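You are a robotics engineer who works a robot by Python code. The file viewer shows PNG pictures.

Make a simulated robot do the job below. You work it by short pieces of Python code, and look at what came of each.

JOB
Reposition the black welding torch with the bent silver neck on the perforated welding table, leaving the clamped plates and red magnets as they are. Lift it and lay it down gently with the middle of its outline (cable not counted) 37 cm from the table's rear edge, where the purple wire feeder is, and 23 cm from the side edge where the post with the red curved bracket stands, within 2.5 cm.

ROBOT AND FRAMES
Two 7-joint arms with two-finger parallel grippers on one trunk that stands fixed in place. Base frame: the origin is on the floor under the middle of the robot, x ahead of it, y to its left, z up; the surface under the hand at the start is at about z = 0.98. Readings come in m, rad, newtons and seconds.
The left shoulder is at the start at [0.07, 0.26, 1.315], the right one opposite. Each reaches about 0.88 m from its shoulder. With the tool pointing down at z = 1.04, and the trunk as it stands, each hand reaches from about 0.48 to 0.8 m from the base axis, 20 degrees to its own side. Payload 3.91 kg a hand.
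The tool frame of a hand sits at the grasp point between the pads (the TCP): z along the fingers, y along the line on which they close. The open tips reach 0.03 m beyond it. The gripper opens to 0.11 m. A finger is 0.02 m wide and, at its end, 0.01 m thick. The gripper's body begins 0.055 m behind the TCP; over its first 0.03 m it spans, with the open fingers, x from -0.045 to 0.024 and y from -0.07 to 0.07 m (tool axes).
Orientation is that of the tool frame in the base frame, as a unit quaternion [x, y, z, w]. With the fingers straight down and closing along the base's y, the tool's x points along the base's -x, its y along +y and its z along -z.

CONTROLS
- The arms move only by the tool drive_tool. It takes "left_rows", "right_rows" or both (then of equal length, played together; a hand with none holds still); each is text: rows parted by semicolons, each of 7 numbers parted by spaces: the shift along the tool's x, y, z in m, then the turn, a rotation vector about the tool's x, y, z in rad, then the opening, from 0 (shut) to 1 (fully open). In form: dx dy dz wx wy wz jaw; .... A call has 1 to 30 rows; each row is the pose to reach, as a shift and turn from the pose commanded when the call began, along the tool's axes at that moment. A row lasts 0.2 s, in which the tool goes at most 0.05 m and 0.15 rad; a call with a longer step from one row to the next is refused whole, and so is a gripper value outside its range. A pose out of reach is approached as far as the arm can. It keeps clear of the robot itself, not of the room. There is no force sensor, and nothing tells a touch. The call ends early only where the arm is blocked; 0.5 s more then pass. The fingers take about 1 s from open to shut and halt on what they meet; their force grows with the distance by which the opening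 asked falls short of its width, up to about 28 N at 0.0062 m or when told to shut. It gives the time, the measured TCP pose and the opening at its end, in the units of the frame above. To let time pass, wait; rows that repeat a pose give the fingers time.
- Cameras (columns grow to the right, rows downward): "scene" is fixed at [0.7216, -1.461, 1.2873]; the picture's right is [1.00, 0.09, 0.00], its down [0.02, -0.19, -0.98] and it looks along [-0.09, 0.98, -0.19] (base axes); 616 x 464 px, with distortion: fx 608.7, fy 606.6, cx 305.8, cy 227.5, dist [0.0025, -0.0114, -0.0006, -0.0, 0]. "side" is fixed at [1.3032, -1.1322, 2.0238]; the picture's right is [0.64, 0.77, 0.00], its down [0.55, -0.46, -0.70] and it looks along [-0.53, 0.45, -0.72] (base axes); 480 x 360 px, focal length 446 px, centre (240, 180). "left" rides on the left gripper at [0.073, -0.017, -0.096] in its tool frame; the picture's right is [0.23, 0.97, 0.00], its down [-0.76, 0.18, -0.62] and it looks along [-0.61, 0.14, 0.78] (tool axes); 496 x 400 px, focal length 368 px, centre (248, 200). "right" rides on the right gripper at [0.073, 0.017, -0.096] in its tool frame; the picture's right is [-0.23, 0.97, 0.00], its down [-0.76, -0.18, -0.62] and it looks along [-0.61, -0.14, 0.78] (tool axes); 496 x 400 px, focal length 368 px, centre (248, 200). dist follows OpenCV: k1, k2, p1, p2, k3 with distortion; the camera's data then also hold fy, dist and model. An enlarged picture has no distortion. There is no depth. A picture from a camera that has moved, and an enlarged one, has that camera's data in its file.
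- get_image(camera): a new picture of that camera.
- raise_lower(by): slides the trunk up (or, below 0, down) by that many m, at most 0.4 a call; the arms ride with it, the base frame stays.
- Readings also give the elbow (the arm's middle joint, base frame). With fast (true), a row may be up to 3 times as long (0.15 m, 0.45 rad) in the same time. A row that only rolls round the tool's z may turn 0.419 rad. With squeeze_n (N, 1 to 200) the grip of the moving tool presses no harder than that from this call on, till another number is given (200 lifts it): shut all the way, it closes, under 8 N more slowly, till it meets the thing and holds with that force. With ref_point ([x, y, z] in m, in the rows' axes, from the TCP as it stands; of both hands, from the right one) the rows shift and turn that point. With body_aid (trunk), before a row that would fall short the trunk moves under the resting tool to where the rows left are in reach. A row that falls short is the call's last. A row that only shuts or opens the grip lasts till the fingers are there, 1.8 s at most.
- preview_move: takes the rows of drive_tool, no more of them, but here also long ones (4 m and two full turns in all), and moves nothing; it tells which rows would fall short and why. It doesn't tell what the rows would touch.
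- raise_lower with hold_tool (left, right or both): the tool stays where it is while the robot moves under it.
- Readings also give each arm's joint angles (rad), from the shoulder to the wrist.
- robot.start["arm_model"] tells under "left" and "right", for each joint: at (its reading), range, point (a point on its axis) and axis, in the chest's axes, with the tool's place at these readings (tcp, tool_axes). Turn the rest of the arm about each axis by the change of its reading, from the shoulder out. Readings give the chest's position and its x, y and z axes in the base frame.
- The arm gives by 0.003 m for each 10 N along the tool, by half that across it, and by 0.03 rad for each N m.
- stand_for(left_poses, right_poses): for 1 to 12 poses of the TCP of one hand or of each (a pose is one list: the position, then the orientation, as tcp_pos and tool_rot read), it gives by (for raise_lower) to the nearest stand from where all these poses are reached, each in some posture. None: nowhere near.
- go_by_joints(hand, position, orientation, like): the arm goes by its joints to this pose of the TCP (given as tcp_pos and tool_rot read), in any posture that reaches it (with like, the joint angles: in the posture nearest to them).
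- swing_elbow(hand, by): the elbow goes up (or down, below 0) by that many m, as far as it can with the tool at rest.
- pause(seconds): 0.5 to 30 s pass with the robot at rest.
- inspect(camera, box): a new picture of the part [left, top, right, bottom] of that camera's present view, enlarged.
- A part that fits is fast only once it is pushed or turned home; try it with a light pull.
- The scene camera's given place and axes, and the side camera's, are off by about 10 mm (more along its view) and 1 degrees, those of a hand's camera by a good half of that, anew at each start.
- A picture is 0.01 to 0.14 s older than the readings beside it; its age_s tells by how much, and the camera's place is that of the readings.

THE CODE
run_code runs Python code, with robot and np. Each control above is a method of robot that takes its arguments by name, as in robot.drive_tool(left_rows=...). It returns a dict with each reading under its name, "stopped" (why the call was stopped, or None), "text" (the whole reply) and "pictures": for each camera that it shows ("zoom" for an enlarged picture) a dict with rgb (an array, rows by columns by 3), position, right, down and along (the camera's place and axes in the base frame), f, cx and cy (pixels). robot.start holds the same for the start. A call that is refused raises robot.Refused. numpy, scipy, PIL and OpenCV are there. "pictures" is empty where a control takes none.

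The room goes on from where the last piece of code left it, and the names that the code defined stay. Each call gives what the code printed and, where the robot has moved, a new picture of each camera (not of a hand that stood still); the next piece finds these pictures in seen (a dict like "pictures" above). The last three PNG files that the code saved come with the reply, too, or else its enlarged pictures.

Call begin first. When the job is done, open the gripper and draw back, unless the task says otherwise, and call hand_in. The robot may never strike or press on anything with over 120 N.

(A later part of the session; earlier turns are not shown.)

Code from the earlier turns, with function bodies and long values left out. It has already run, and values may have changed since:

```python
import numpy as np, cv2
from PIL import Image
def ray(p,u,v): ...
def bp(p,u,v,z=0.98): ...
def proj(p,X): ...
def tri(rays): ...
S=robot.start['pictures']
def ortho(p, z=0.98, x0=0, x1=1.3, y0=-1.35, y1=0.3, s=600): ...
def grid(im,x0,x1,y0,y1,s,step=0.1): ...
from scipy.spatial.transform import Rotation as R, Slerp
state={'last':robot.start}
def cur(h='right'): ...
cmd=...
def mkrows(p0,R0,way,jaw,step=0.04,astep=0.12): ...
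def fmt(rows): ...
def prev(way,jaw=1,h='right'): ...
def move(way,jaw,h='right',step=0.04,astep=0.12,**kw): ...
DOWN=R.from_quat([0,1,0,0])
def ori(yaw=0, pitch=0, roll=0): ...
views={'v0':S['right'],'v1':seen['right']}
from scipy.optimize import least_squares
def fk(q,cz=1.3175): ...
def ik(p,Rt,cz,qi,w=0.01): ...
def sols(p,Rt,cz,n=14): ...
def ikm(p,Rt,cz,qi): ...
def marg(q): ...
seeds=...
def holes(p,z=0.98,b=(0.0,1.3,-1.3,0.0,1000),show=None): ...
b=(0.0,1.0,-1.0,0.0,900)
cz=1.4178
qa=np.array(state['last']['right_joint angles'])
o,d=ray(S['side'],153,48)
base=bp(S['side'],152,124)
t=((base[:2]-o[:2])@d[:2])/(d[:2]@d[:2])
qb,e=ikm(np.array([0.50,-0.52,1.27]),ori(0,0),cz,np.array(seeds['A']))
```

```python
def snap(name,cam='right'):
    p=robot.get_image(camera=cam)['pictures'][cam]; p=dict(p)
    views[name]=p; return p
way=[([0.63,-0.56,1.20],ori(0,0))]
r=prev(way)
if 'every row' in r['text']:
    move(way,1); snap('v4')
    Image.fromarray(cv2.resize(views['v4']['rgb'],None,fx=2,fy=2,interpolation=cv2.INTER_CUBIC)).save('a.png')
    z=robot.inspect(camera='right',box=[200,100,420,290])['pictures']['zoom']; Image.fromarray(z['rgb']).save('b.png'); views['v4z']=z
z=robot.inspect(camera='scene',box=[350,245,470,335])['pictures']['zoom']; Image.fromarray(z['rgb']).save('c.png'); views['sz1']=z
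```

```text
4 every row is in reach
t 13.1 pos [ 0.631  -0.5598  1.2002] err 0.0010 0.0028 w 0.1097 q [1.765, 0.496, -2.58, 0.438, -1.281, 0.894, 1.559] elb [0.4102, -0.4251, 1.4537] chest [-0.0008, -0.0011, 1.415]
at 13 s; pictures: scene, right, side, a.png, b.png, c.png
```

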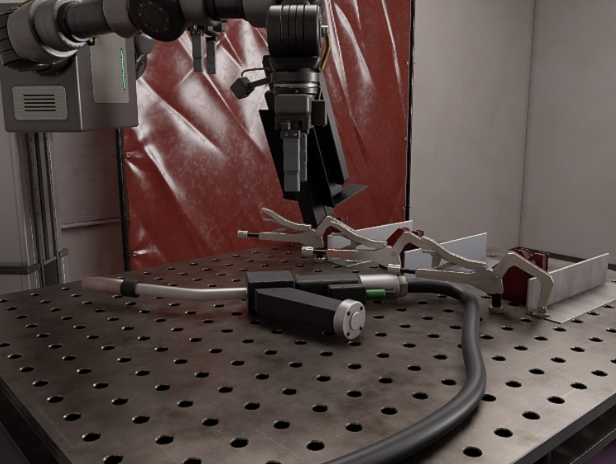

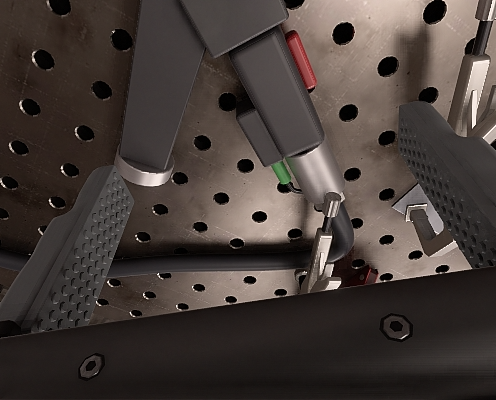

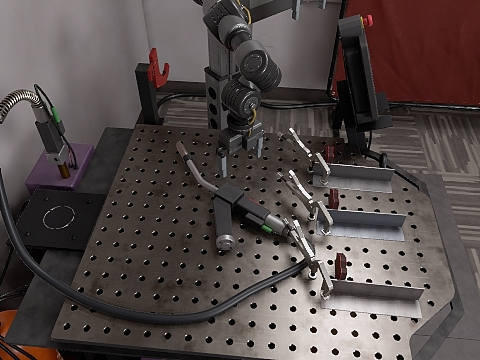

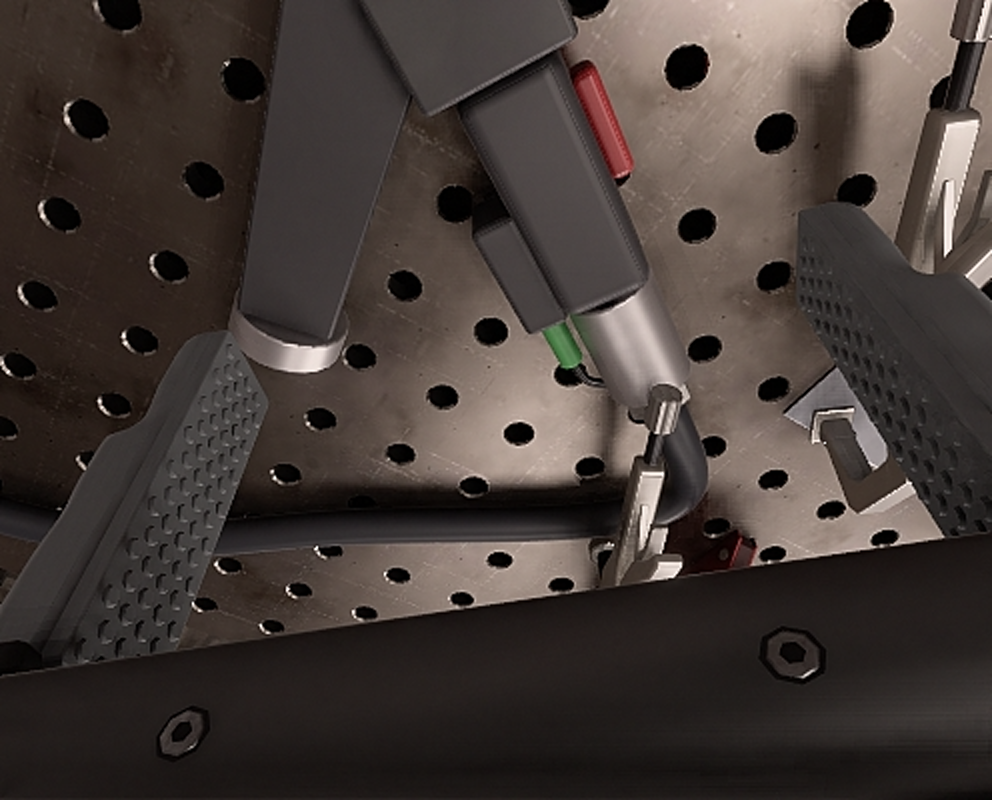

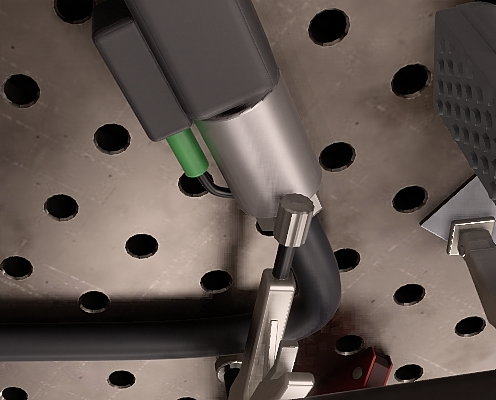

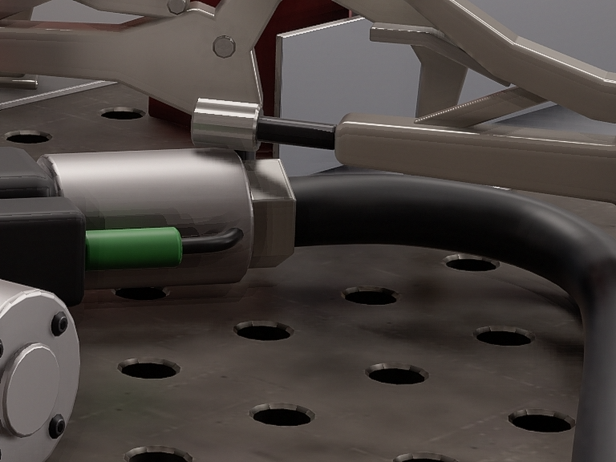

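```python
def camR(p): 
    M=np.array([p['right'],p['down'],p['along']]).T
    U_,_,Vt=np.linalg.svd(M); return U_@Vt
def corr(p,x):
    M=camR(p); q=dict(p)
    q['position']=np.array(p['position'])+M@x[:3]
    M2=M@R.from_rotvec(x[3:6]).as_matrix()
    q['right'],q['down'],q['along']=M2.T
    return q
def t2b(U,V,tb,z=None):
    a=tb[2]; U=np.asarray(U,float);V=np.asarray(V,float)
    return np.stack([tb[0]+U*np.cos(a)+V*np.sin(a),tb[1]+U*np.sin(a)-V*np.cos(a),np.zeros_like(U)+(tb[3] if z is None else z)],-1)
def b2t(X,tb):
    X=np.asarray(X);a=tb[2];dx=X[...,0]-tb[0];dy=X[...,1]-tb[1]
    return np.stack([dx*np.cos(a)+dy*np.sin(a),dx*np.sin(a)-dy*np.cos(a)],-1)
a=np.radians(45)
# a grid point as provisional origin
U0,V0=-0.35+0.016,0.50+0.005
tb=np.array([U0*np.cos(a)+V0*np.sin(a),U0*np.sin(a)-V0*np.cos(a),a,0.978]);print(tb)
def obs(p,x,tb):
    pc=corr(p,x);H=holes(pc,tb[3]);uv=b2t(H,tb);g=np.round(uv/0.05)*0.05
    ok=np.linalg.norm(uv-g,axis=1)<0.016
    return g[ok],proj(pc,H[ok])
xh=np.zeros(6);xs=np.zeros(6)
def bundle(names):
    global tb,xh,xs
    O={k:obs(views[k],xh,tb) for k in names}; Os=obs(S['side'],xs,tb)
    def f(x):
        t=x[:4];res=[]
        for k in names:
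            g,uv=O[k];res.append((proj(corr(views[k],x[4:10]),t2b(g[:,0],g[:,1],t))-uv).ravel())
        g,uv=Os;res.append((proj(corr(S['side'],x[10:16]),t2b(g[:,0],g[:,1],t))-uv).ravel())
        res.append(x[4:7]/0.004);res.append(x[7:10]/0.008);res.append(x[10:13]/0.02);res.append(x[13:]/0.03)
        return np.concatenate(res)
    s=least_squares(f,np.r_[tb,xh,xs],loss='soft_l1',f_scale=0.7,x_scale=0.01)
    tb,xh,xs=s.x[:4],s.x[4:10],s.x[10:16]
    print('tb',tb,np.degrees(tb[2]),'xh',xh,'xs',xs,'med',np.median(np.abs(s.fun)))
for i in range(2): bundle(['v0','v1','v2','v3','v4'])
def tortho(p,z=None,u0=-0.1,u1=1.0,v0=-0.1,v1=0.85,s=900,marks=True):
    W=int((u1-u0)*s);H=int((v1-v0)*s)
    Vv,Uu=np.meshgrid(v0+(np.arange(H)+.5)/s,u0+(np.arange(W)+.5)/s,indexing='ij')
    X=t2b(Uu,Vv,tb,z);uv=proj(p,X).astype(np.float32)
    uv[((X-p['position'])@p['along'])<0.01]=-10
    im=cv2.remap(p['rgb'],uv[...,0],uv[...,1],cv2.INTER_CUBIC)
    if marks:
        for u in np.arange(np.ceil(u0/.05)*.05,u1,.05):
            c=int((u-u0)*s)
            if round(u/.05)%2==0: cv2.putText(im,'%.2f'%u,(c-15,12),0,0.4,(0,255,0),1)
            for v in np.arange(np.ceil(v0/.05)*.05,v1,.05):
                cv2.drawMarker(im,(c,int((v-v0)*s)),(0,255,0),cv2.MARKER_CROSS,3,1)
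        for v in np.arange(np.ceil(v0/.1)*.1,v1,.1): cv2.putText(im,'%.2f'%v,(2,int((v-v0)*s)+4),0,0.4,(0,255,0),1)
    return im
Image.fromarray(tortho(corr(S['side'],xs))).save('a.png')
Image.fromarray(tortho(corr(views['v2'],xh),u0=-0.1,u1=0.6,v0=-0.1,v1=0.6,s=1400)).save('b.png')
```

```text
[ 0.1209 -0.5933  0.7854  0.978 ]
tb [ 0.1219 -0.5898  0.7818  0.9773] 44.79492202547593 xh [ 0.0007 -0.0006  0.0005  0.0008  0.0019  0.0048] xs [ 0.0077  0.0056  0.0119  0.0017  0.0024 -0.0055] med 0.15450348894723476
tb [ 0.1219 -0.5898  0.7819  0.9773] 44.7980028274339 xh [ 0.0007 -0.0005  0.0005  0.0008  0.0019  0.0048] xs [ 0.0077  0.0056  0.0119  0.0017  0.0024 -0.0056] med 0.15379723031202275
at 13 s; pictures: a.png, b.png
```

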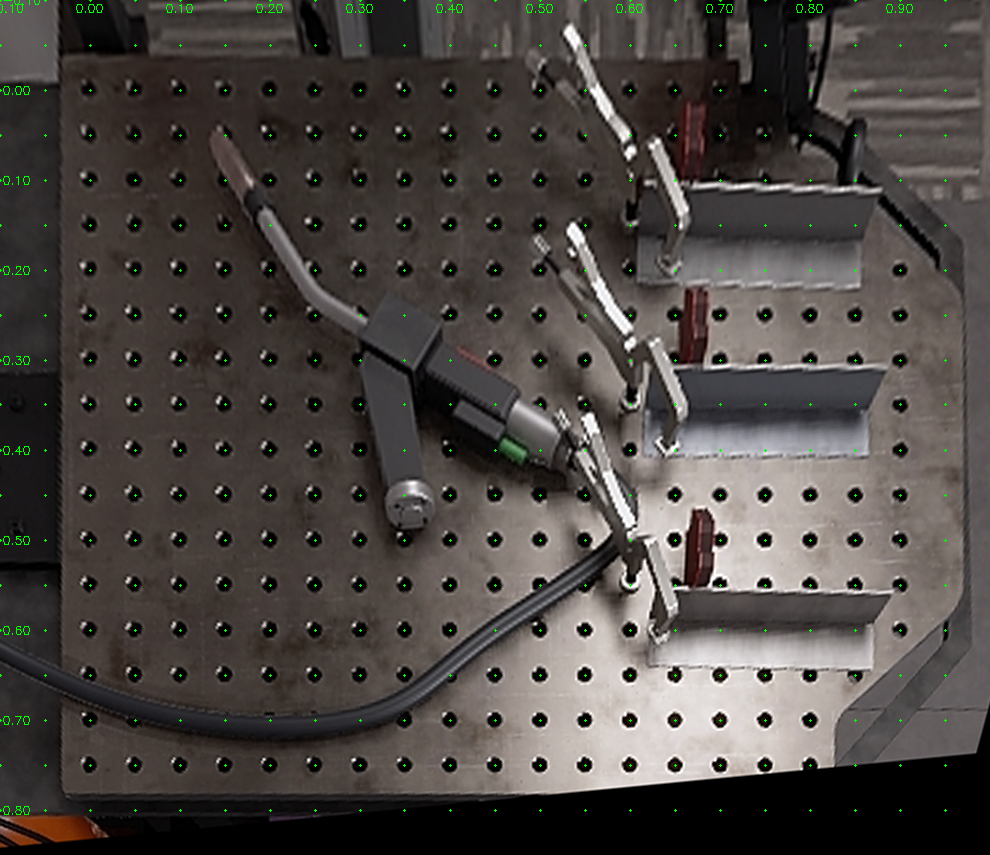

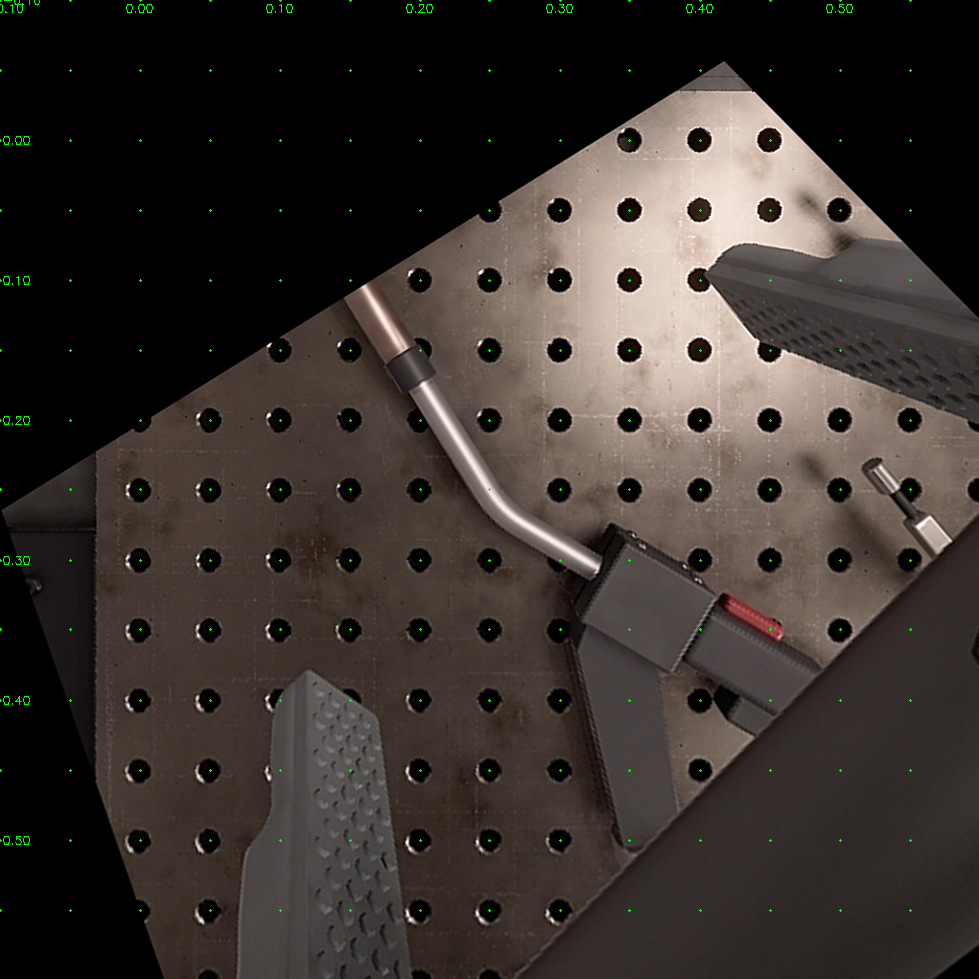

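```python
def crop(p,box,k,name):
    im=cv2.resize(p['rgb'][box[1]:box[3],box[0]:box[2]],None,fx=k,fy=k,interpolation=cv2.INTER_CUBIC)
    im=(255*(im/255.)**0.7).astype(np.uint8)
    for x in range((box[0]//20+1)*20,box[2],20):
        c=int((x-box[0]+.5)*k);cv2.line(im,(c,0),(c,6),(0,255,0));cv2.putText(im,str(x),(c-12,18),0,0.4,(0,255,0))
    for y in range((box[1]//20+1)*20,box[3],20):
        c=int((y-box[1]+.5)*k);cv2.line(im,(0,c),(6,c),(0,255,0));cv2.putText(im,str(y),(8,c+4),0,0.4,(0,255,0))
    Image.fromarray(im).save(name)
crop(views['v3'],[130,50,350,300],4,'a.png')
crop(views['v2'],[190,170,330,310],6,'b.png')
crop(views['v1'],[130,150,300,310],5,'c.png')
```

```text
at 13 s; pictures: a.png, b.png, c.png
```

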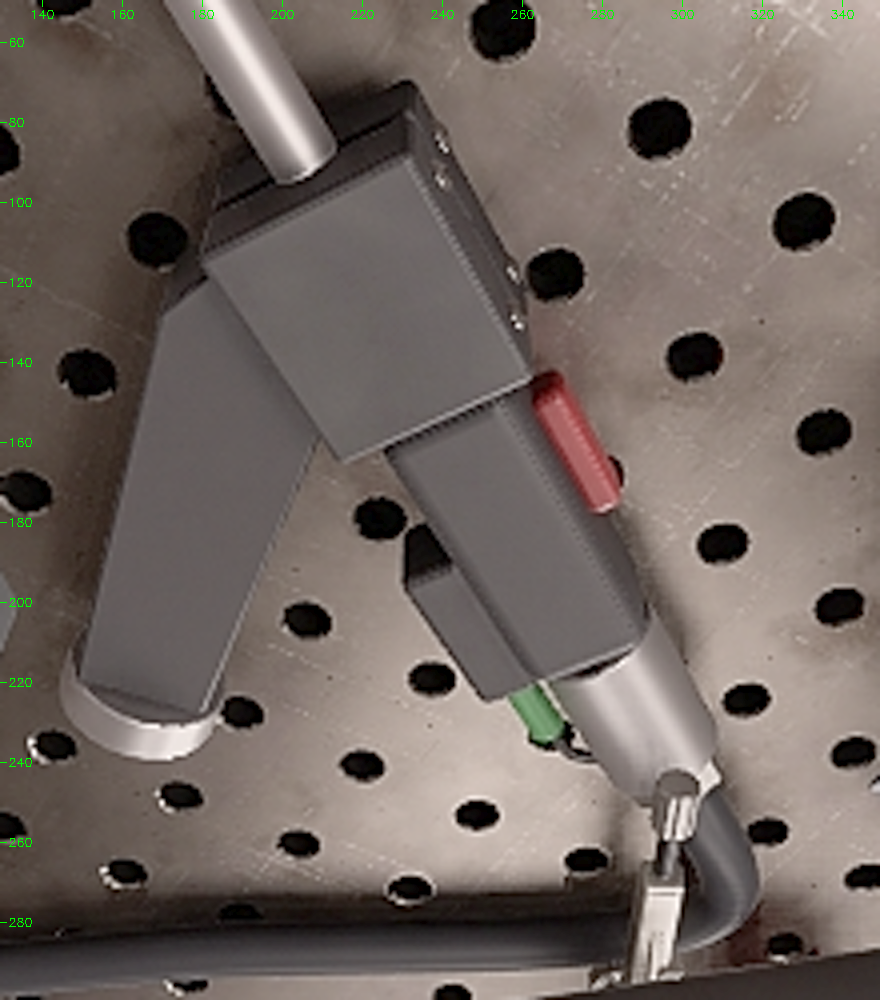

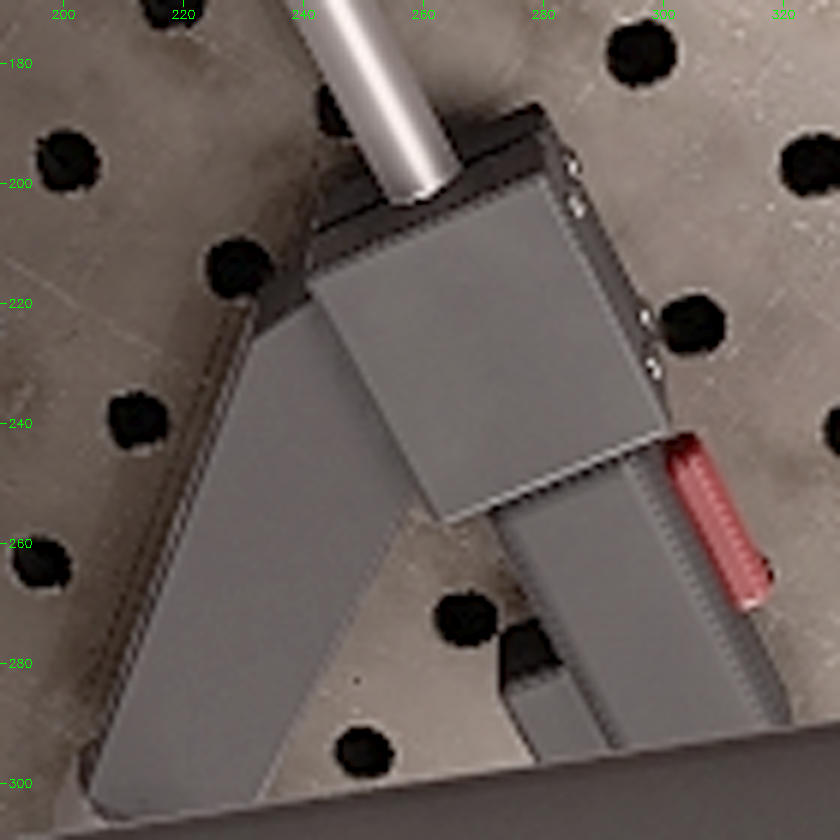

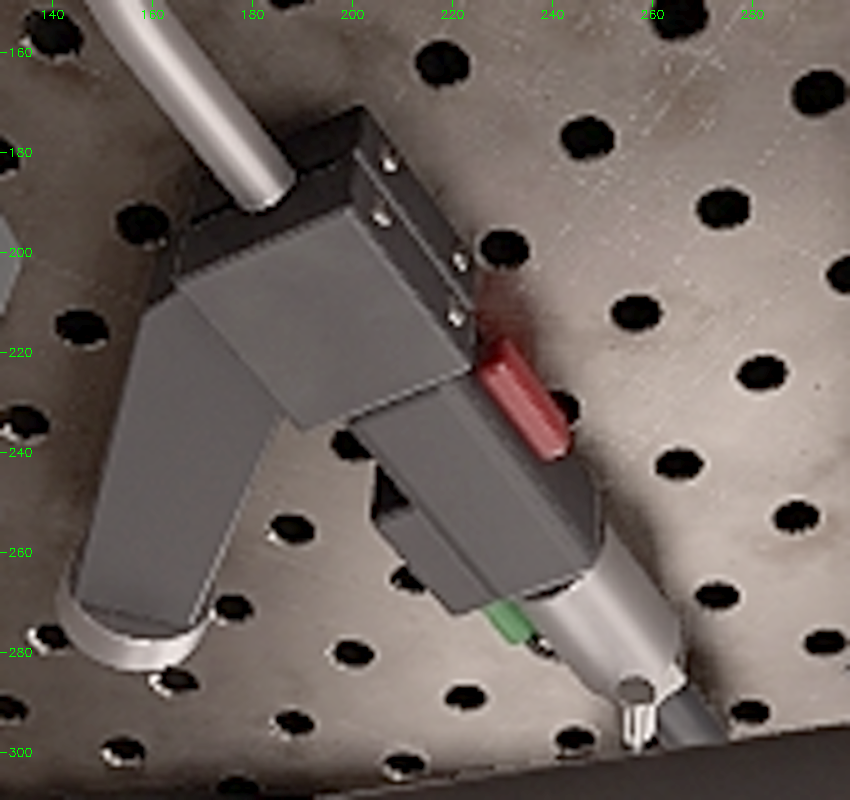

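```python
def C(k): return corr(views[k],xh)
def uc(box,k,x,y): return (box[0]+x/k-.5,box[1]+y/k-.5)
B3=([130,50],4);B2=([190,170],6);B1=([130,150],5);B4=([0,0],2)
pts={
 'blkFL':[('v3',uc(*B3,408,152)),('v2',uc(*B2,545,176)),('v1',uc(*B1,350,208))],
 'blkFR':[('v3',uc(*B3,203,260)),('v2',uc(*B2,308,282)),('v1',uc(*B1,177,287))],
 'blkRL':[('v3',uc(*B3,533,378)),('v2',uc(*B2,668,430)),('v1',uc(*B1,472,368)),('v4',uc(*B4,577,34))],
 'blkRR':[('v3',uc(*B3,345,462)),('v2',uc(*B2,446,524)),('v1',uc(*B1,303,430)),('v4',uc(*B4,427,116))],
 'blkFLbot':[('v3',uc(*B3,411,81)),('v2',uc(*B2,540,103)),('v1',uc(*B1,362,105))],
 'trigR':[('v3',uc(*B3,605,508)),('v2',uc(*B2,752,606)),('v1',uc(*B1,557,457)),('v4',uc(*B4,622,175))],
 'trigF':[('v3',uc(*B3,545,385)),('v2',uc(*B2,683,446)),('v1',uc(*B1,492,360)),('v4',uc(*B4,583,70))],
 'boxRR':[('v3',uc(*B3,486,701)),('v1',uc(*B1,455,614)),('v4',uc(*B4,530,333))],
 'boxFR':[('v3',uc(*B3,405,585)),('v2',uc(*B2,502,692)),('v1',uc(*B1,375,520)),('v4',uc(*B4,474,235))],
 'knob':[('v3',uc(*B3,678,785)),('v1',uc(*B1,635,690)),('v4',uc(*B4,666,394))],
 'armFR':[('v3',uc(*B3,162,318)),('v2',uc(*B2,254,340)),('v1',uc(*B1,143,315))],
 'armEndR':[('v3',uc(*B3,80,680)),('v1',uc(*B1,76,601)),('v4',uc(*B4,241,312))],
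 'armEndL':[('v3',uc(*B3,207,711)),('v1',uc(*B1,191,627)),('v4',uc(*B4,333,338))],
 'green':[('v3',uc(*B3,550,736)),('v1',uc(*B1,520,640)),('v4',uc(*B4,572,364))],
}
P={}
for n,l in pts.items():
    X,e=tri([ray(C(k),*uv) for k,uv in l]);P[n]=X;print(n,X,'h %.4f'%(X[2]-tb[3]),'UV',b2t(X,tb),'res %.4f'%max(e))
print(np.linalg.norm(P['blkFL']-P['blkFR']),np.linalg.norm(P['blkFL']-P['blkRL']))
d=(P['blkRL']+P['blkRR']-P['blkFL']-P['blkFR']);print('axis',np.degrees(np.arctan2(d[1],d[0])),d)
im=cv2.resize(S['scene']['rgb'],None,fx=2,fy=2,interpolation=cv2.INTER_CUBIC)
for n,X in P.items():
    u=proj(S['scene'],X);cv2.drawMarker(im,tuple(int(round(2*v+.5)) for v in u),(255,255,0),cv2.MARKER_CROSS,6,1)
for U in np.arange(0,0.91,.05):
    for V in np.arange(0,.76,.05):
        u=proj(S['scene'],t2b(U,V,tb));cv2.drawMarker(im,tuple(int(round(2*v+.5)) for v in u),(0,255,0),cv2.MARKER_CROSS,4,1)
Image.fromarray(im[400:]).save('a.png')
```

```text
blkFL [ 0.5546 -0.546   1.0279] h 0.0506 UV [0.3379 0.2738] res 0.0003
blkFR [ 0.5684 -0.6016  1.0299] h 0.0527 UV [0.3085 0.323 ] res 0.0006
blkRL [ 0.6192 -0.5299  1.0286] h 0.0513 UV [0.3951 0.3079] res 0.0014
blkRR [ 0.6332 -0.5853  1.028 ] h 0.0507 UV [0.3659 0.3571] res 0.0016
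blkFLbot [ 0.5542 -0.5468  0.9778] h 0.0006 UV [0.3371 0.2741] res 0.0012
trigR [ 0.6786 -0.5193  1.0091] h 0.0318 UV [0.4447 0.3422] res 0.0011
trigF [ 0.6358 -0.5286  1.0063] h 0.0291 UV [0.4078 0.3186] res 0.0012
boxRR [ 0.7412 -0.5699  1.0132] h 0.0359 UV [0.4534 0.4222] res 0.0013
boxFR [ 0.6873 -0.5823  1.0156] h 0.0383 UV [0.4065 0.3931] res 0.0013
knob [ 0.7786 -0.5146  1.0276] h 0.0503 UV [0.519  0.4093] res 0.0015
armFR [ 0.5843 -0.6197  1.0199] h 0.0426 UV [0.307 0.347] res 0.0016
armEndR [ 0.6969 -0.6894  1.0204] h 0.0431 UV [0.3379 0.4758] res 0.0008
armEndL [ 0.7187 -0.6558  1.0202] h 0.0430 UV [0.3769 0.4674] res 0.0010
green [ 0.7686 -0.5542  1.0054] h 0.0282 UV [0.4839 0.4303] res 0.0015
0.0573618099604844 0.06655835127663753
axis 14.053392382325887 [ 0.1294  0.0324 -0.0012]
at 13 s; pictures: a.png
```

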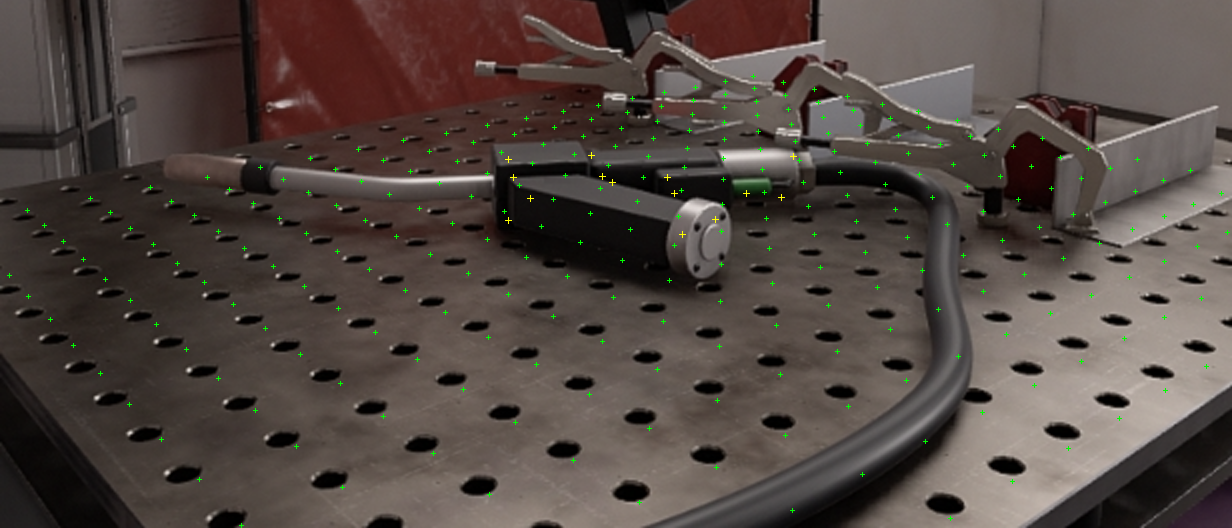

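```python
ps=S['scene']
g=cv2.cvtColor(ps['rgb'],cv2.COLOR_RGB2GRAY);bg=cv2.medianBlur(g,21).astype(float)
m=((g<0.55*bg)&(bg>25)).astype(np.uint8);m[:300]=0
n,lab,st,ce=cv2.connectedComponentsWithStats(m)
hs=np.array([ce[i] for i in range(1,n) if 15<st[i,4]<200 and st[i,2]>1.3*st[i,3] and st[i,2]<24 and st[i,4]>0.55*st[i,2]*st[i,3]])
print(len(hs))
G=t2b(*[a.ravel() for a in np.meshgrid(np.arange(0,0.91,.05),np.arange(0,.76,.05))],tb)
best=[]
for rx in np.arange(-0.03,0.031,0.002):
  for ry in np.arange(-0.03,0.031,0.002):
    for rz in (-0.015,0,0.015):
        u=proj(corr(ps,np.array([0,0,0,rx,ry,rz])),G);d=np.linalg.norm(hs[:,None]-u[None],axis=-1).min(1)
        best.append((np.minimum(d,5).mean(),rx,ry,rz))
best.sort();print(best[:3])
xc=np.r_[0,0,0,best[0][1:]]
for it in range(4):
    u=proj(corr(ps,xc),G);D=np.linalg.norm(hs[:,None]-u[None],axis=-1);j=D.argmin(1);ok=D.min(1)<5
    s=least_squares(lambda x:np.r_[(proj(corr(ps,x),G[j[ok]])-hs[ok]).ravel(),x[:3]/0.02],xc,loss='soft_l1',f_scale=0.5);xc=s.x
print(xc,ok.sum(),np.median(np.abs(s.fun)))
z=robot.inspect(camera='scene',box=[70,230,430,380])['pictures']['zoom'];views['sz2']=z
im=cv2.resize(ps['rgb'],None,fx=2,fy=2,interpolation=cv2.INTER_CUBIC)
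for n,X in P.items():
    u=proj(corr(ps,xc),X);cv2.drawMarker(im,tuple(int(round(2*v+.5)) for v in u),(255,255,0),cv2.MARKER_CROSS,6,1)
for u in proj(corr(ps,xc),G):cv2.drawMarker(im,tuple(int(round(2*v+.5)) for v in u),(0,255,0),cv2.MARKER_CROSS,4,1)
Image.fromarray(im[400:]).save('a.png')
z=robot.inspect(camera='scene',box=[70,255,170,330])['pictures']['zoom'];views['sz3']=z;Image.fromarray(z['rgb']).save('b.png')
z=robot.inspect(camera='side',box=[160,125,240,185])['pictures']['zoom'];views['dz1']=z;Image.fromarray(z['rgb']).save('c.png')
for k in ('sz1','sz3','dz1'): print({a:b for a,b in views[k].items() if a!='rgb'})
```

```text
110
[(np.float64(2.17834756594394), np.float64(-0.009999999999999981), np.float64(0.012000000000000038), 0.015), (np.float64(2.2516806081225202), np.float64(-0.009999999999999981), np.float64(0.01400000000000004), 0.015), (np.float64(2.356055045169928), np.float64(-0.00799999999999998), np.float64(0.012000000000000038), 0.015)]
[-0.0023  0.0016  0.0087 -0.0101  0.0136  0.0083] 110 0.11579515525886563
{'position': array([ 0.7216, -1.461 ,  1.2873]), 'right': array([0.9958, 0.0919, 0.    ]), 'down': array([ 0.0171, -0.1857, -0.9824]), 'along': array([-0.0903,  0.9783, -0.1865]), 'f': 3111.7, 'cx': -224.8, 'cy': -89.8, 'age_s': 0.085}
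{'position': array([ 0.7216, -1.461 ,  1.2873]), 'right': array([0.9958, 0.0919, 0.    ]), 'down': array([ 0.0171, -0.1857, -0.9824]), 'along': array([-0.0903,  0.9783, -0.1865]), 'f': 3734.0, 'cx': 1447.9, 'cy': -169.7, 'age_s': 0.085}
{'position': array([ 1.3032, -1.1322,  2.0238]), 'right': array([0.6422, 0.7665, 0.    ]), 'down': array([ 0.5509, -0.4615, -0.6953]), 'along': array([-0.533 ,  0.4465, -0.7187]), 'f': 2678.0, 'cx': 480.0, 'cy': 330.0, 'age_s': 0.063}
at 13 s; pictures: a.png, b.png, c.png
```

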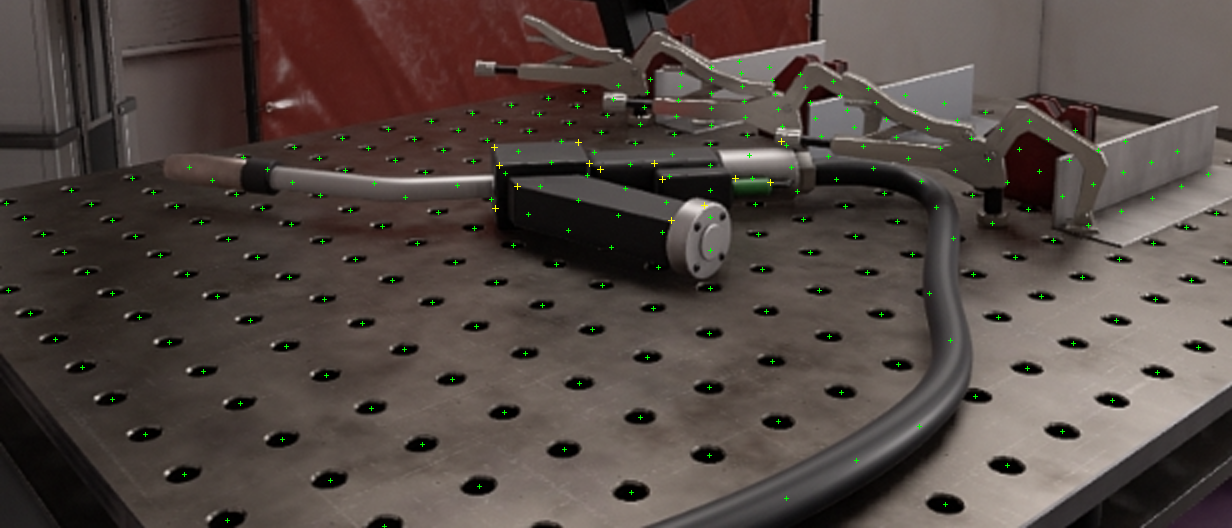

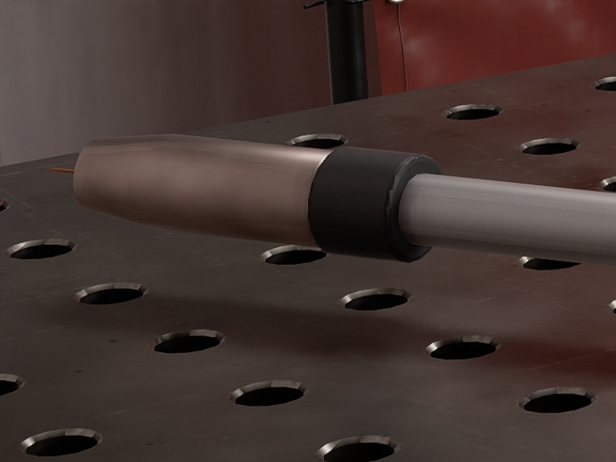

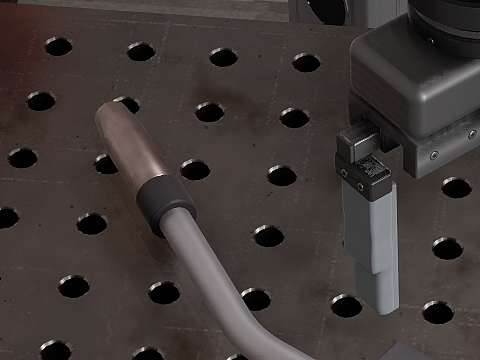

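```python
def CC(k):
    if k.startswith('sz') : return corr(views[k],xc)
    if k.startswith('dz'): return corr(views[k],xs)
    return corr(views[k],xh)
def T(n,l):
    X,e=tri([ray(CC(k),*uv) for k,uv in l]);P[n]=X;print(n,X,'h %.4f'%(X[2]-tb[3]),'UV',b2t(X,tb),'res %.4f'%max(e))
T('tip',[('sz3',(83,173)),('dz1',(109,111))])
T('knob',[('sz1',(198,124)),('v4z',(296,205))])
T('hend',[('sz1',(343,138)),('v4z',(279,277))])
T('green',[('sz1',(181,247)),('v4z',(197,170))])
T('collar',[('sz3',(412,210)),('dz1',(177,220))])
ax=np.array([np.cos(np.radians(14.05)),np.sin(np.radians(14.05)),0]);lat=np.array([-ax[1],ax[0],0])
blk=(P['blkFL']+P['blkFR']+P['blkRL']+P['blkRR'])/4;print('blk',blk)
def onaxisplane(k,u,v,off=0):
    o,d=ray(CC(k),u,v);t=((blk+lat*off-o)@lat)/(d@lat);X=o+t*d;return X,'s %.4f h %.4f'%((X-blk)@ax,X[2]-tb[3])
for n,uv in dict(cyltop=(235,151),cylbot=(235,283),nutrear=(290,212),nuttop=(275,160),cabtop=(330,177),cabbot=(330,241),cabtop2=(440,178),cylfront=(50,160)).items(): print(n,onaxisplane('sz1',*uv))
for n in P: print(n,'s %.4f l %.4f'%((P[n]-blk)@ax,(P[n]-blk)@lat))
for uv in ((198,99),(198,149),(345,114),(345,163),(450,175),(600,198)):
    o,d=ray(CC('sz1'),*uv); hd=P['hend']-P['knob'];hd[2]=0;nn=np.array([-hd[1],hd[0],0]);X=o+d*((P['knob']-o)@nn)/(d@nn);print(uv,X,X[2]-tb[3],b2t(X,tb))
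Image.fromarray(tortho(CC('v3'),z=tb[3]+0.026,u0=0.2,u1=0.7,v0=0.15,v1=0.65,s=1800)).save('a.png')
Image.fromarray(tortho(CC('v4'),z=tb[3]+0.026,u0=0.25,u1=0.75,v0=0.2,v1=0.7,s=1800)).save('b.png')
```

```text
tip [ 0.2907 -0.5458  1.0064] h 0.0291 UV [0.1508 0.0877] res 0.0011
knob [ 0.7764 -0.5149  1.0298] h 0.0526 UV [0.5172 0.4079] res 0.0007
hend [ 0.8193 -0.5262  1.0289] h 0.0516 UV [0.5397 0.4462] res 0.0002
green [ 0.7691 -0.5546  1.0021] h 0.0248 UV [0.4841 0.431 ] res 0.0000
collar [ 0.3863 -0.5668  1.0043] h 0.0270 UV [0.2038 0.1699] res 0.0015
blk [ 0.5939 -0.5657  1.0286]
cyltop (array([ 0.7872, -0.5173,  1.0216]), 's 0.1993 h 0.0443')
cylbot (array([ 0.7882, -0.5171,  0.979 ]), 's 0.2004 h 0.0017')
nutrear (array([ 0.805 , -0.5129,  1.001 ]), 's 0.2176 h 0.0237')
nuttop (array([ 0.7998, -0.5142,  1.018 ]), 's 0.2123 h 0.0408')
cabtop (array([ 0.8173, -0.5098,  1.0116]), 's 0.2303 h 0.0343')
cabbot (array([ 0.8179, -0.5096,  0.9908]), 's 0.2309 h 0.0136')
cabtop2 (array([ 0.8523, -0.501 ,  1.0093]), 's 0.2664 h 0.0321')
cylfront (array([ 0.7302, -0.5316,  1.0219]), 's 0.1405 h 0.0446')
blkFL s -0.0333 l 0.0287
blkFR s -0.0334 l -0.0287
blkRL s 0.0333 l 0.0286
blkRR s 0.0334 l -0.0286
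blkFLbot s -0.0338 l 0.0280
trigR s 0.0935 l 0.0245
trigF s 0.0497 l 0.0259
boxRR s 0.1419 l -0.0399
boxFR s 0.0867 l -0.0388
knob s 0.1894 l 0.0050
armFR s -0.0224 l -0.0501
armEndR s 0.0700 l -0.1450
armEndL s 0.0992 l -0.1178
green s 0.1727 l -0.0318
tip s -0.2893 l 0.0929
hend s 0.2283 l -0.0164
collar s -0.2016 l 0.0494
(198, 99) [ 0.7757 -0.5147  1.0373] 0.06006097751501671 [0.5168 0.4073]
(198, 149) [ 0.776  -0.5148  1.0214] 0.04409031065816338 [0.517  0.4076]
(345, 114) [ 0.8195 -0.5262  1.0363] 0.059040538680102506 [0.5398 0.4464]
(345, 163) [ 0.8199 -0.5263  1.0209] 0.04362286528570469 [0.54   0.4468]
(450, 175) [ 0.8505 -0.5344  1.0199] 0.04267296180145452 [0.556 0.474]
(600, 198) [ 0.8932 -0.5456  1.0168] 0.039547004453190926 [0.5784 0.5121]
at 13 s; pictures: a.png, b.png
```

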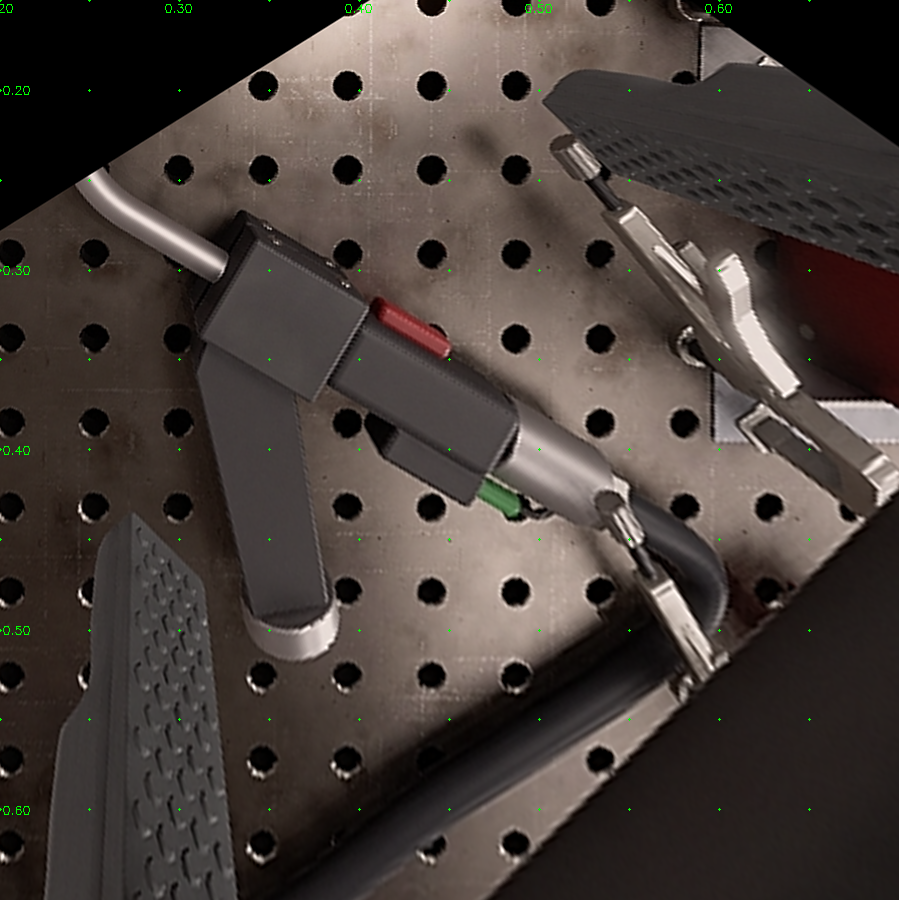

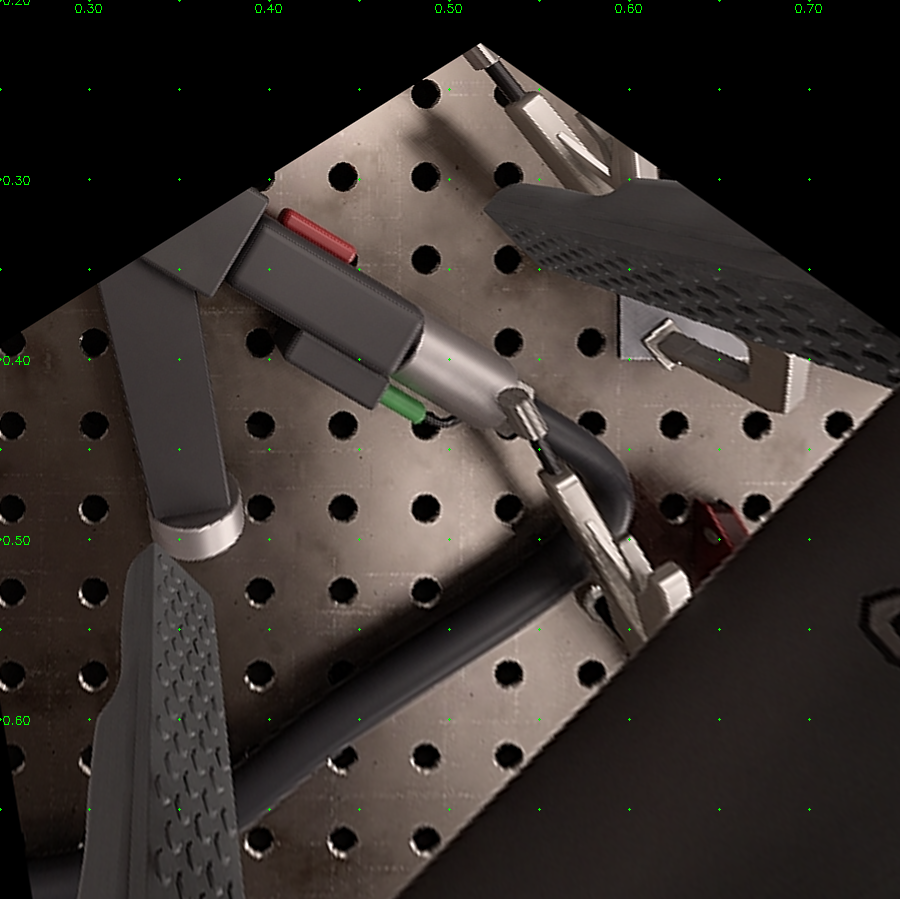

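```python
z=robot.inspect(camera='scene',box=[290,275,390,350])['pictures']['zoom'];views['sz4']=z;Image.fromarray(z['rgb']).save('a.png')
z=robot.inspect(camera='side',box=[195,205,275,265])['pictures']['zoom'];views['dz2']=z
z2=robot.inspect(camera='side',box=[265,160,345,220])['pictures']['zoom'];views['dz3']=z2
Image.fromarray(np.hstack([z['rgb'],z2['rgb']])).save('b.png')
z=robot.inspect(camera='scene',box=[290,210,430,315])['pictures']['zoom'];views['sz5']=z;Image.fromarray(z['rgb']).save('c.png')
```

```text
at 13 s; pictures: a.png, b.png, c.png
```

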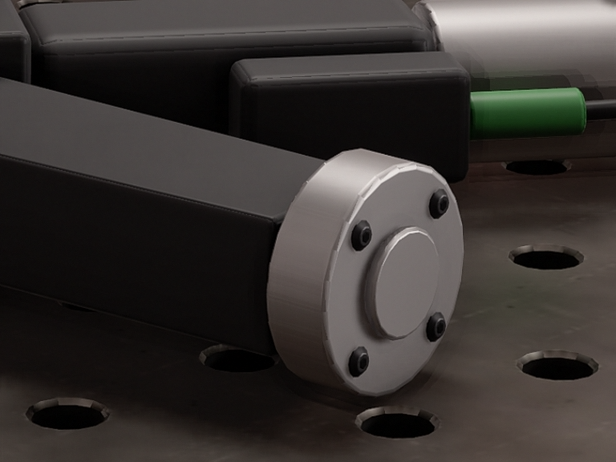

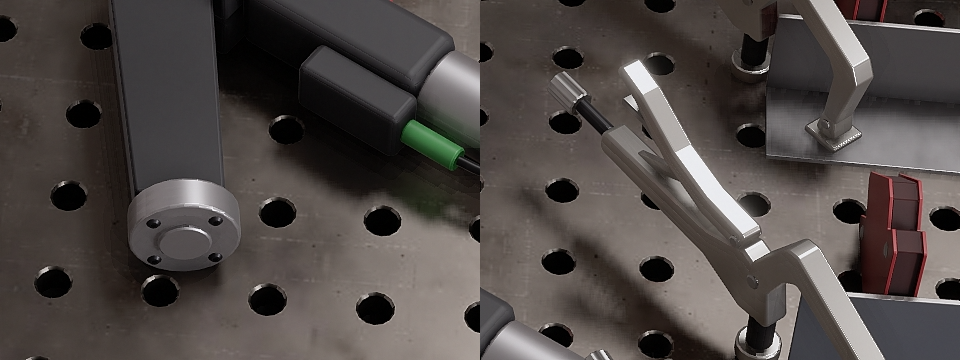

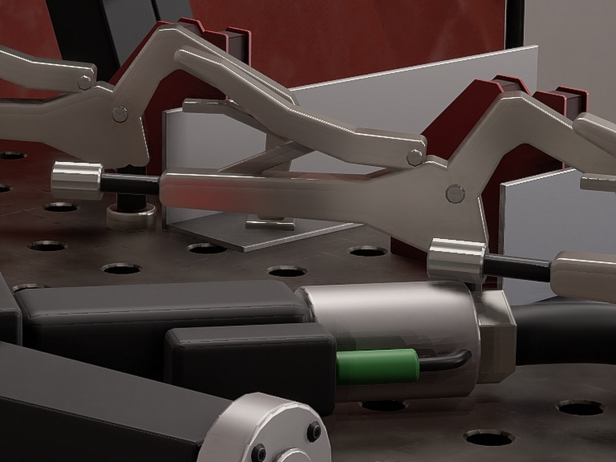

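```python
T('flc',[('sz4',(406,284)),('dz2',(185,242))])
T('b1',[('sz4',(363,236)),('dz2',(153,221))])
T('b2',[('sz4',(441,204)),('dz2',(216,220))])
T('b3',[('sz4',(360,361)),('dz2',(153,259))])
T('b4',[('sz4',(438,328)),('dz2',(215,257))])
T('knob2',[('sz5',(55,181)),('dz3',(79,82))])
T('hend2',[('sz5',(162,186)),('dz3',(131,136))])
T('piv2',[('sz5',(455,193)),('dz3',(273,282))])
T('lev2',[('sz5',(180,55)),('dz3',(152,66))])
def sl(X): return np.array([(X-blk)@ax,(X-blk)@lat])
for n in ('flc','b1','b2','b3','b4'): print(n,sl(P[n]))
fd=sl(P['b2']+P['b4']-P['b1']-P['b3']+blk);fd/=np.linalg.norm(fd);fn=np.array([fd[1],-fd[0]]);print(fd,fn)
fc=sl(P['flc'])
tp=sl(P['tip']);nd=tp-sl(P['collar']);nd/=np.linalg.norm(nd);nn=np.array([-nd[1],nd[0]])
def rect(s0,s1,l0,l1): return np.array([[s0,l0],[s1,l0],[s1,l1],[s0,l1]])
def seg(a,b,ra,rb):
    a=np.array(a);b=np.array(b);d=(b-a)/np.linalg.norm(b-a);n=np.array([-d[1],d[0]]);return np.array([a+n*ra,b+n*rb,b-n*rb,a-n*ra])
bend=sl(P['collar'])-nd*(sl(P['collar'])[1]/nd[1]);print('bend',bend)
parts=[rect(-.0335,.0335,-.029,.029),rect(.0335,.141,-.022,.022),rect(.141,.2,-.0215,.0215),rect(.2,.217,-.017,.017),rect(.087,.142,-.04,-.02),rect(.046,.096,.02,.03),
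 seg(fc-fn*0.004,fc-fn*0.019,.025,.025),seg(fc,fc-fn*0.004,.012,.012),np.array([[-.0224,-.029],[-.0224,-.05],[.07,-.145],[.099,-.118],[.022,-.029]]),
 seg([-.0335,0],bend,.0085,.0085),seg(bend,sl(P['collar']),.0085,.0085),seg(sl(P['collar']),tp-nd*.025,.013,.012),seg(tp-nd*.025,tp,.012,.009)]
allp=np.vstack(parts)
def toUV(pp,b,th): 
    es=np.array([np.cos(th),np.sin(th)]);el=np.array([np.sin(th),-np.cos(th)]);return b+pp[...,:1]*es+pp[...,1:]*el
def aabb(th):
    w=toUV(allp,np.zeros(2),th);c=(w.min(0)+w.max(0))/2
    return np.array([c@[np.cos(th),np.sin(th)],c@[np.sin(th),-np.cos(th)]]),w.max(0)-w.min(0)
th0=tb[2]-np.radians(14.05);b0=b2t(blk,tb);print('th0',np.degrees(th0),b0)
hull=cv2.convexHull((allp*1000).astype(np.float32));M=cv2.moments(hull);cD=np.array([M['m10'],M['m01']])/M['m00']/1000
cE=np.array(cv2.minAreaRect(hull)[0])/1000
mask=np.zeros((600,800),np.uint8)
for p_ in parts: cv2.fillPoly(mask,[np.round(p_*1000+[400,300]).astype(np.int32)],1)
yy,xx=np.nonzero(mask);cF=np.array([xx.mean()-400,yy.mean()-300])/1000
cB=aabb(0)[0];cC=aabb(th0)[0]
print('B',cB,'C',cC,'D',cD,'E',cE,'F',cF, 'BC',np.linalg.norm(cB-cC))
for t in range(0,130,10): print(t,*aabb(np.radians(t)))
edge=np.array([-0.032,-0.035])
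for n,c in dict(B=cB,C=cC,D=cD,E=cE,F=cF).items(): print(n,toUV(c,b0,th0)-edge)
def overlay(im,b,th,u0,v0,s,col=(255,255,0)):
    for p_ in parts: cv2.polylines(im,[np.round((toUV(p_,b,th)-[u0,v0])*s).astype(np.int32)],True,col,1)
    return im
im=tortho(corr(S['side'],xs),z=tb[3]+0.026,u0=-0.05,u1=0.75,v0=-0.1,v1=0.6,s=1300)
overlay(im,b0,th0,-0.05,-0.1,1300)
tgt=edge+[0.37,0.23]
overlay(im,tgt-toUV(cC,np.zeros(2),th0),th0,-0.05,-0.1,1300,(0,255,255))
for a_,b_ in (('knob2','piv2'),('knob','hend')): cv2.line(im,*[tuple(np.round((b2t(P[k],tb)-[-0.05,-0.1])*1300).astype(int)) for k in (a_,b_)],(255,0,255),2)
Image.fromarray(im).save('a.png')
```

```text
flc [ 0.7244 -0.6831  1.0028] h 0.0256 UV [0.3617 0.4907] res 0.0001
b1 [ 0.7148 -0.6936  1.0175] h 0.0402 UV [0.3475 0.4914] res 0.0003
b2 [ 0.7319 -0.6707  1.0169] h 0.0396 UV [0.3758 0.4872] res 0.0001
b3 [ 0.7147 -0.6947  0.9895] h 0.0122 UV [0.3467 0.4921] res 0.0001
b4 [ 0.7316 -0.6714  0.9885] h 0.0113 UV [0.3751 0.4875] res 0.0001
knob2 [ 0.6298 -0.399   1.0287] h 0.0514 UV [0.4948 0.2225] res 0.0004
hend2 [ 0.674  -0.4046  1.0282] h 0.0509 UV [0.5223 0.2576] res 0.0009
piv2 [ 0.7902 -0.4219  1.0312] h 0.0540 UV [0.5925 0.3518] res 0.0008
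lev2 [ 0.6809 -0.4027  1.082 ] h 0.1047 UV [0.5285 0.261 ] res 0.0006
flc [ 0.0981 -0.1456]
b1 [ 0.0862 -0.1534]
b2 [ 0.1084 -0.1354]
b3 [ 0.0859 -0.1544]
b4 [ 0.108 -0.136]
[0.7713 0.6365] [ 0.6365 -0.7713]
bend [-0.1022  0.    ]
th0 30.74800282743389 [0.3518 0.3154]
B [-0.0381 -0.0287] C [-0.02    0.0204] D [ 0.     -0.0144] E [-0.0499 -0.0377] F [ 0.0182 -0.0155] BC 0.05237667931331579
0 [-0.0381 -0.0287] [0.5103 0.2594]
10 [-0.0265 -0.015 ] [0.4907 0.3182]
20 [-0.0203  0.0019] [0.4563 0.3674]
30 [-0.0198  0.0192] [0.408  0.4072]
40 [-0.0249  0.0352] [0.3473 0.4354]
50 [-0.0314  0.0453] [0.276  0.4606]
60 [-0.0377  0.0357] [0.2223 0.494 ]
70 [-0.0501  0.0009] [0.213  0.5143]
80 [-0.0503 -0.0352] [0.1987 0.5202]
90 [-0.0381 -0.0287] [0.2594 0.5103]
100 [-0.0265 -0.015 ] [0.3182 0.4907]
110 [-0.0203  0.0019] [0.3674 0.4563]
120 [-0.0198  0.0192] [0.4072 0.408 ]
B [0.3364 0.3556]
C [0.3771 0.3227]
D [0.3765 0.3629]
E [0.3217 0.3573]
F [0.3916 0.373 ]
at 13 s; pictures: a.png
```

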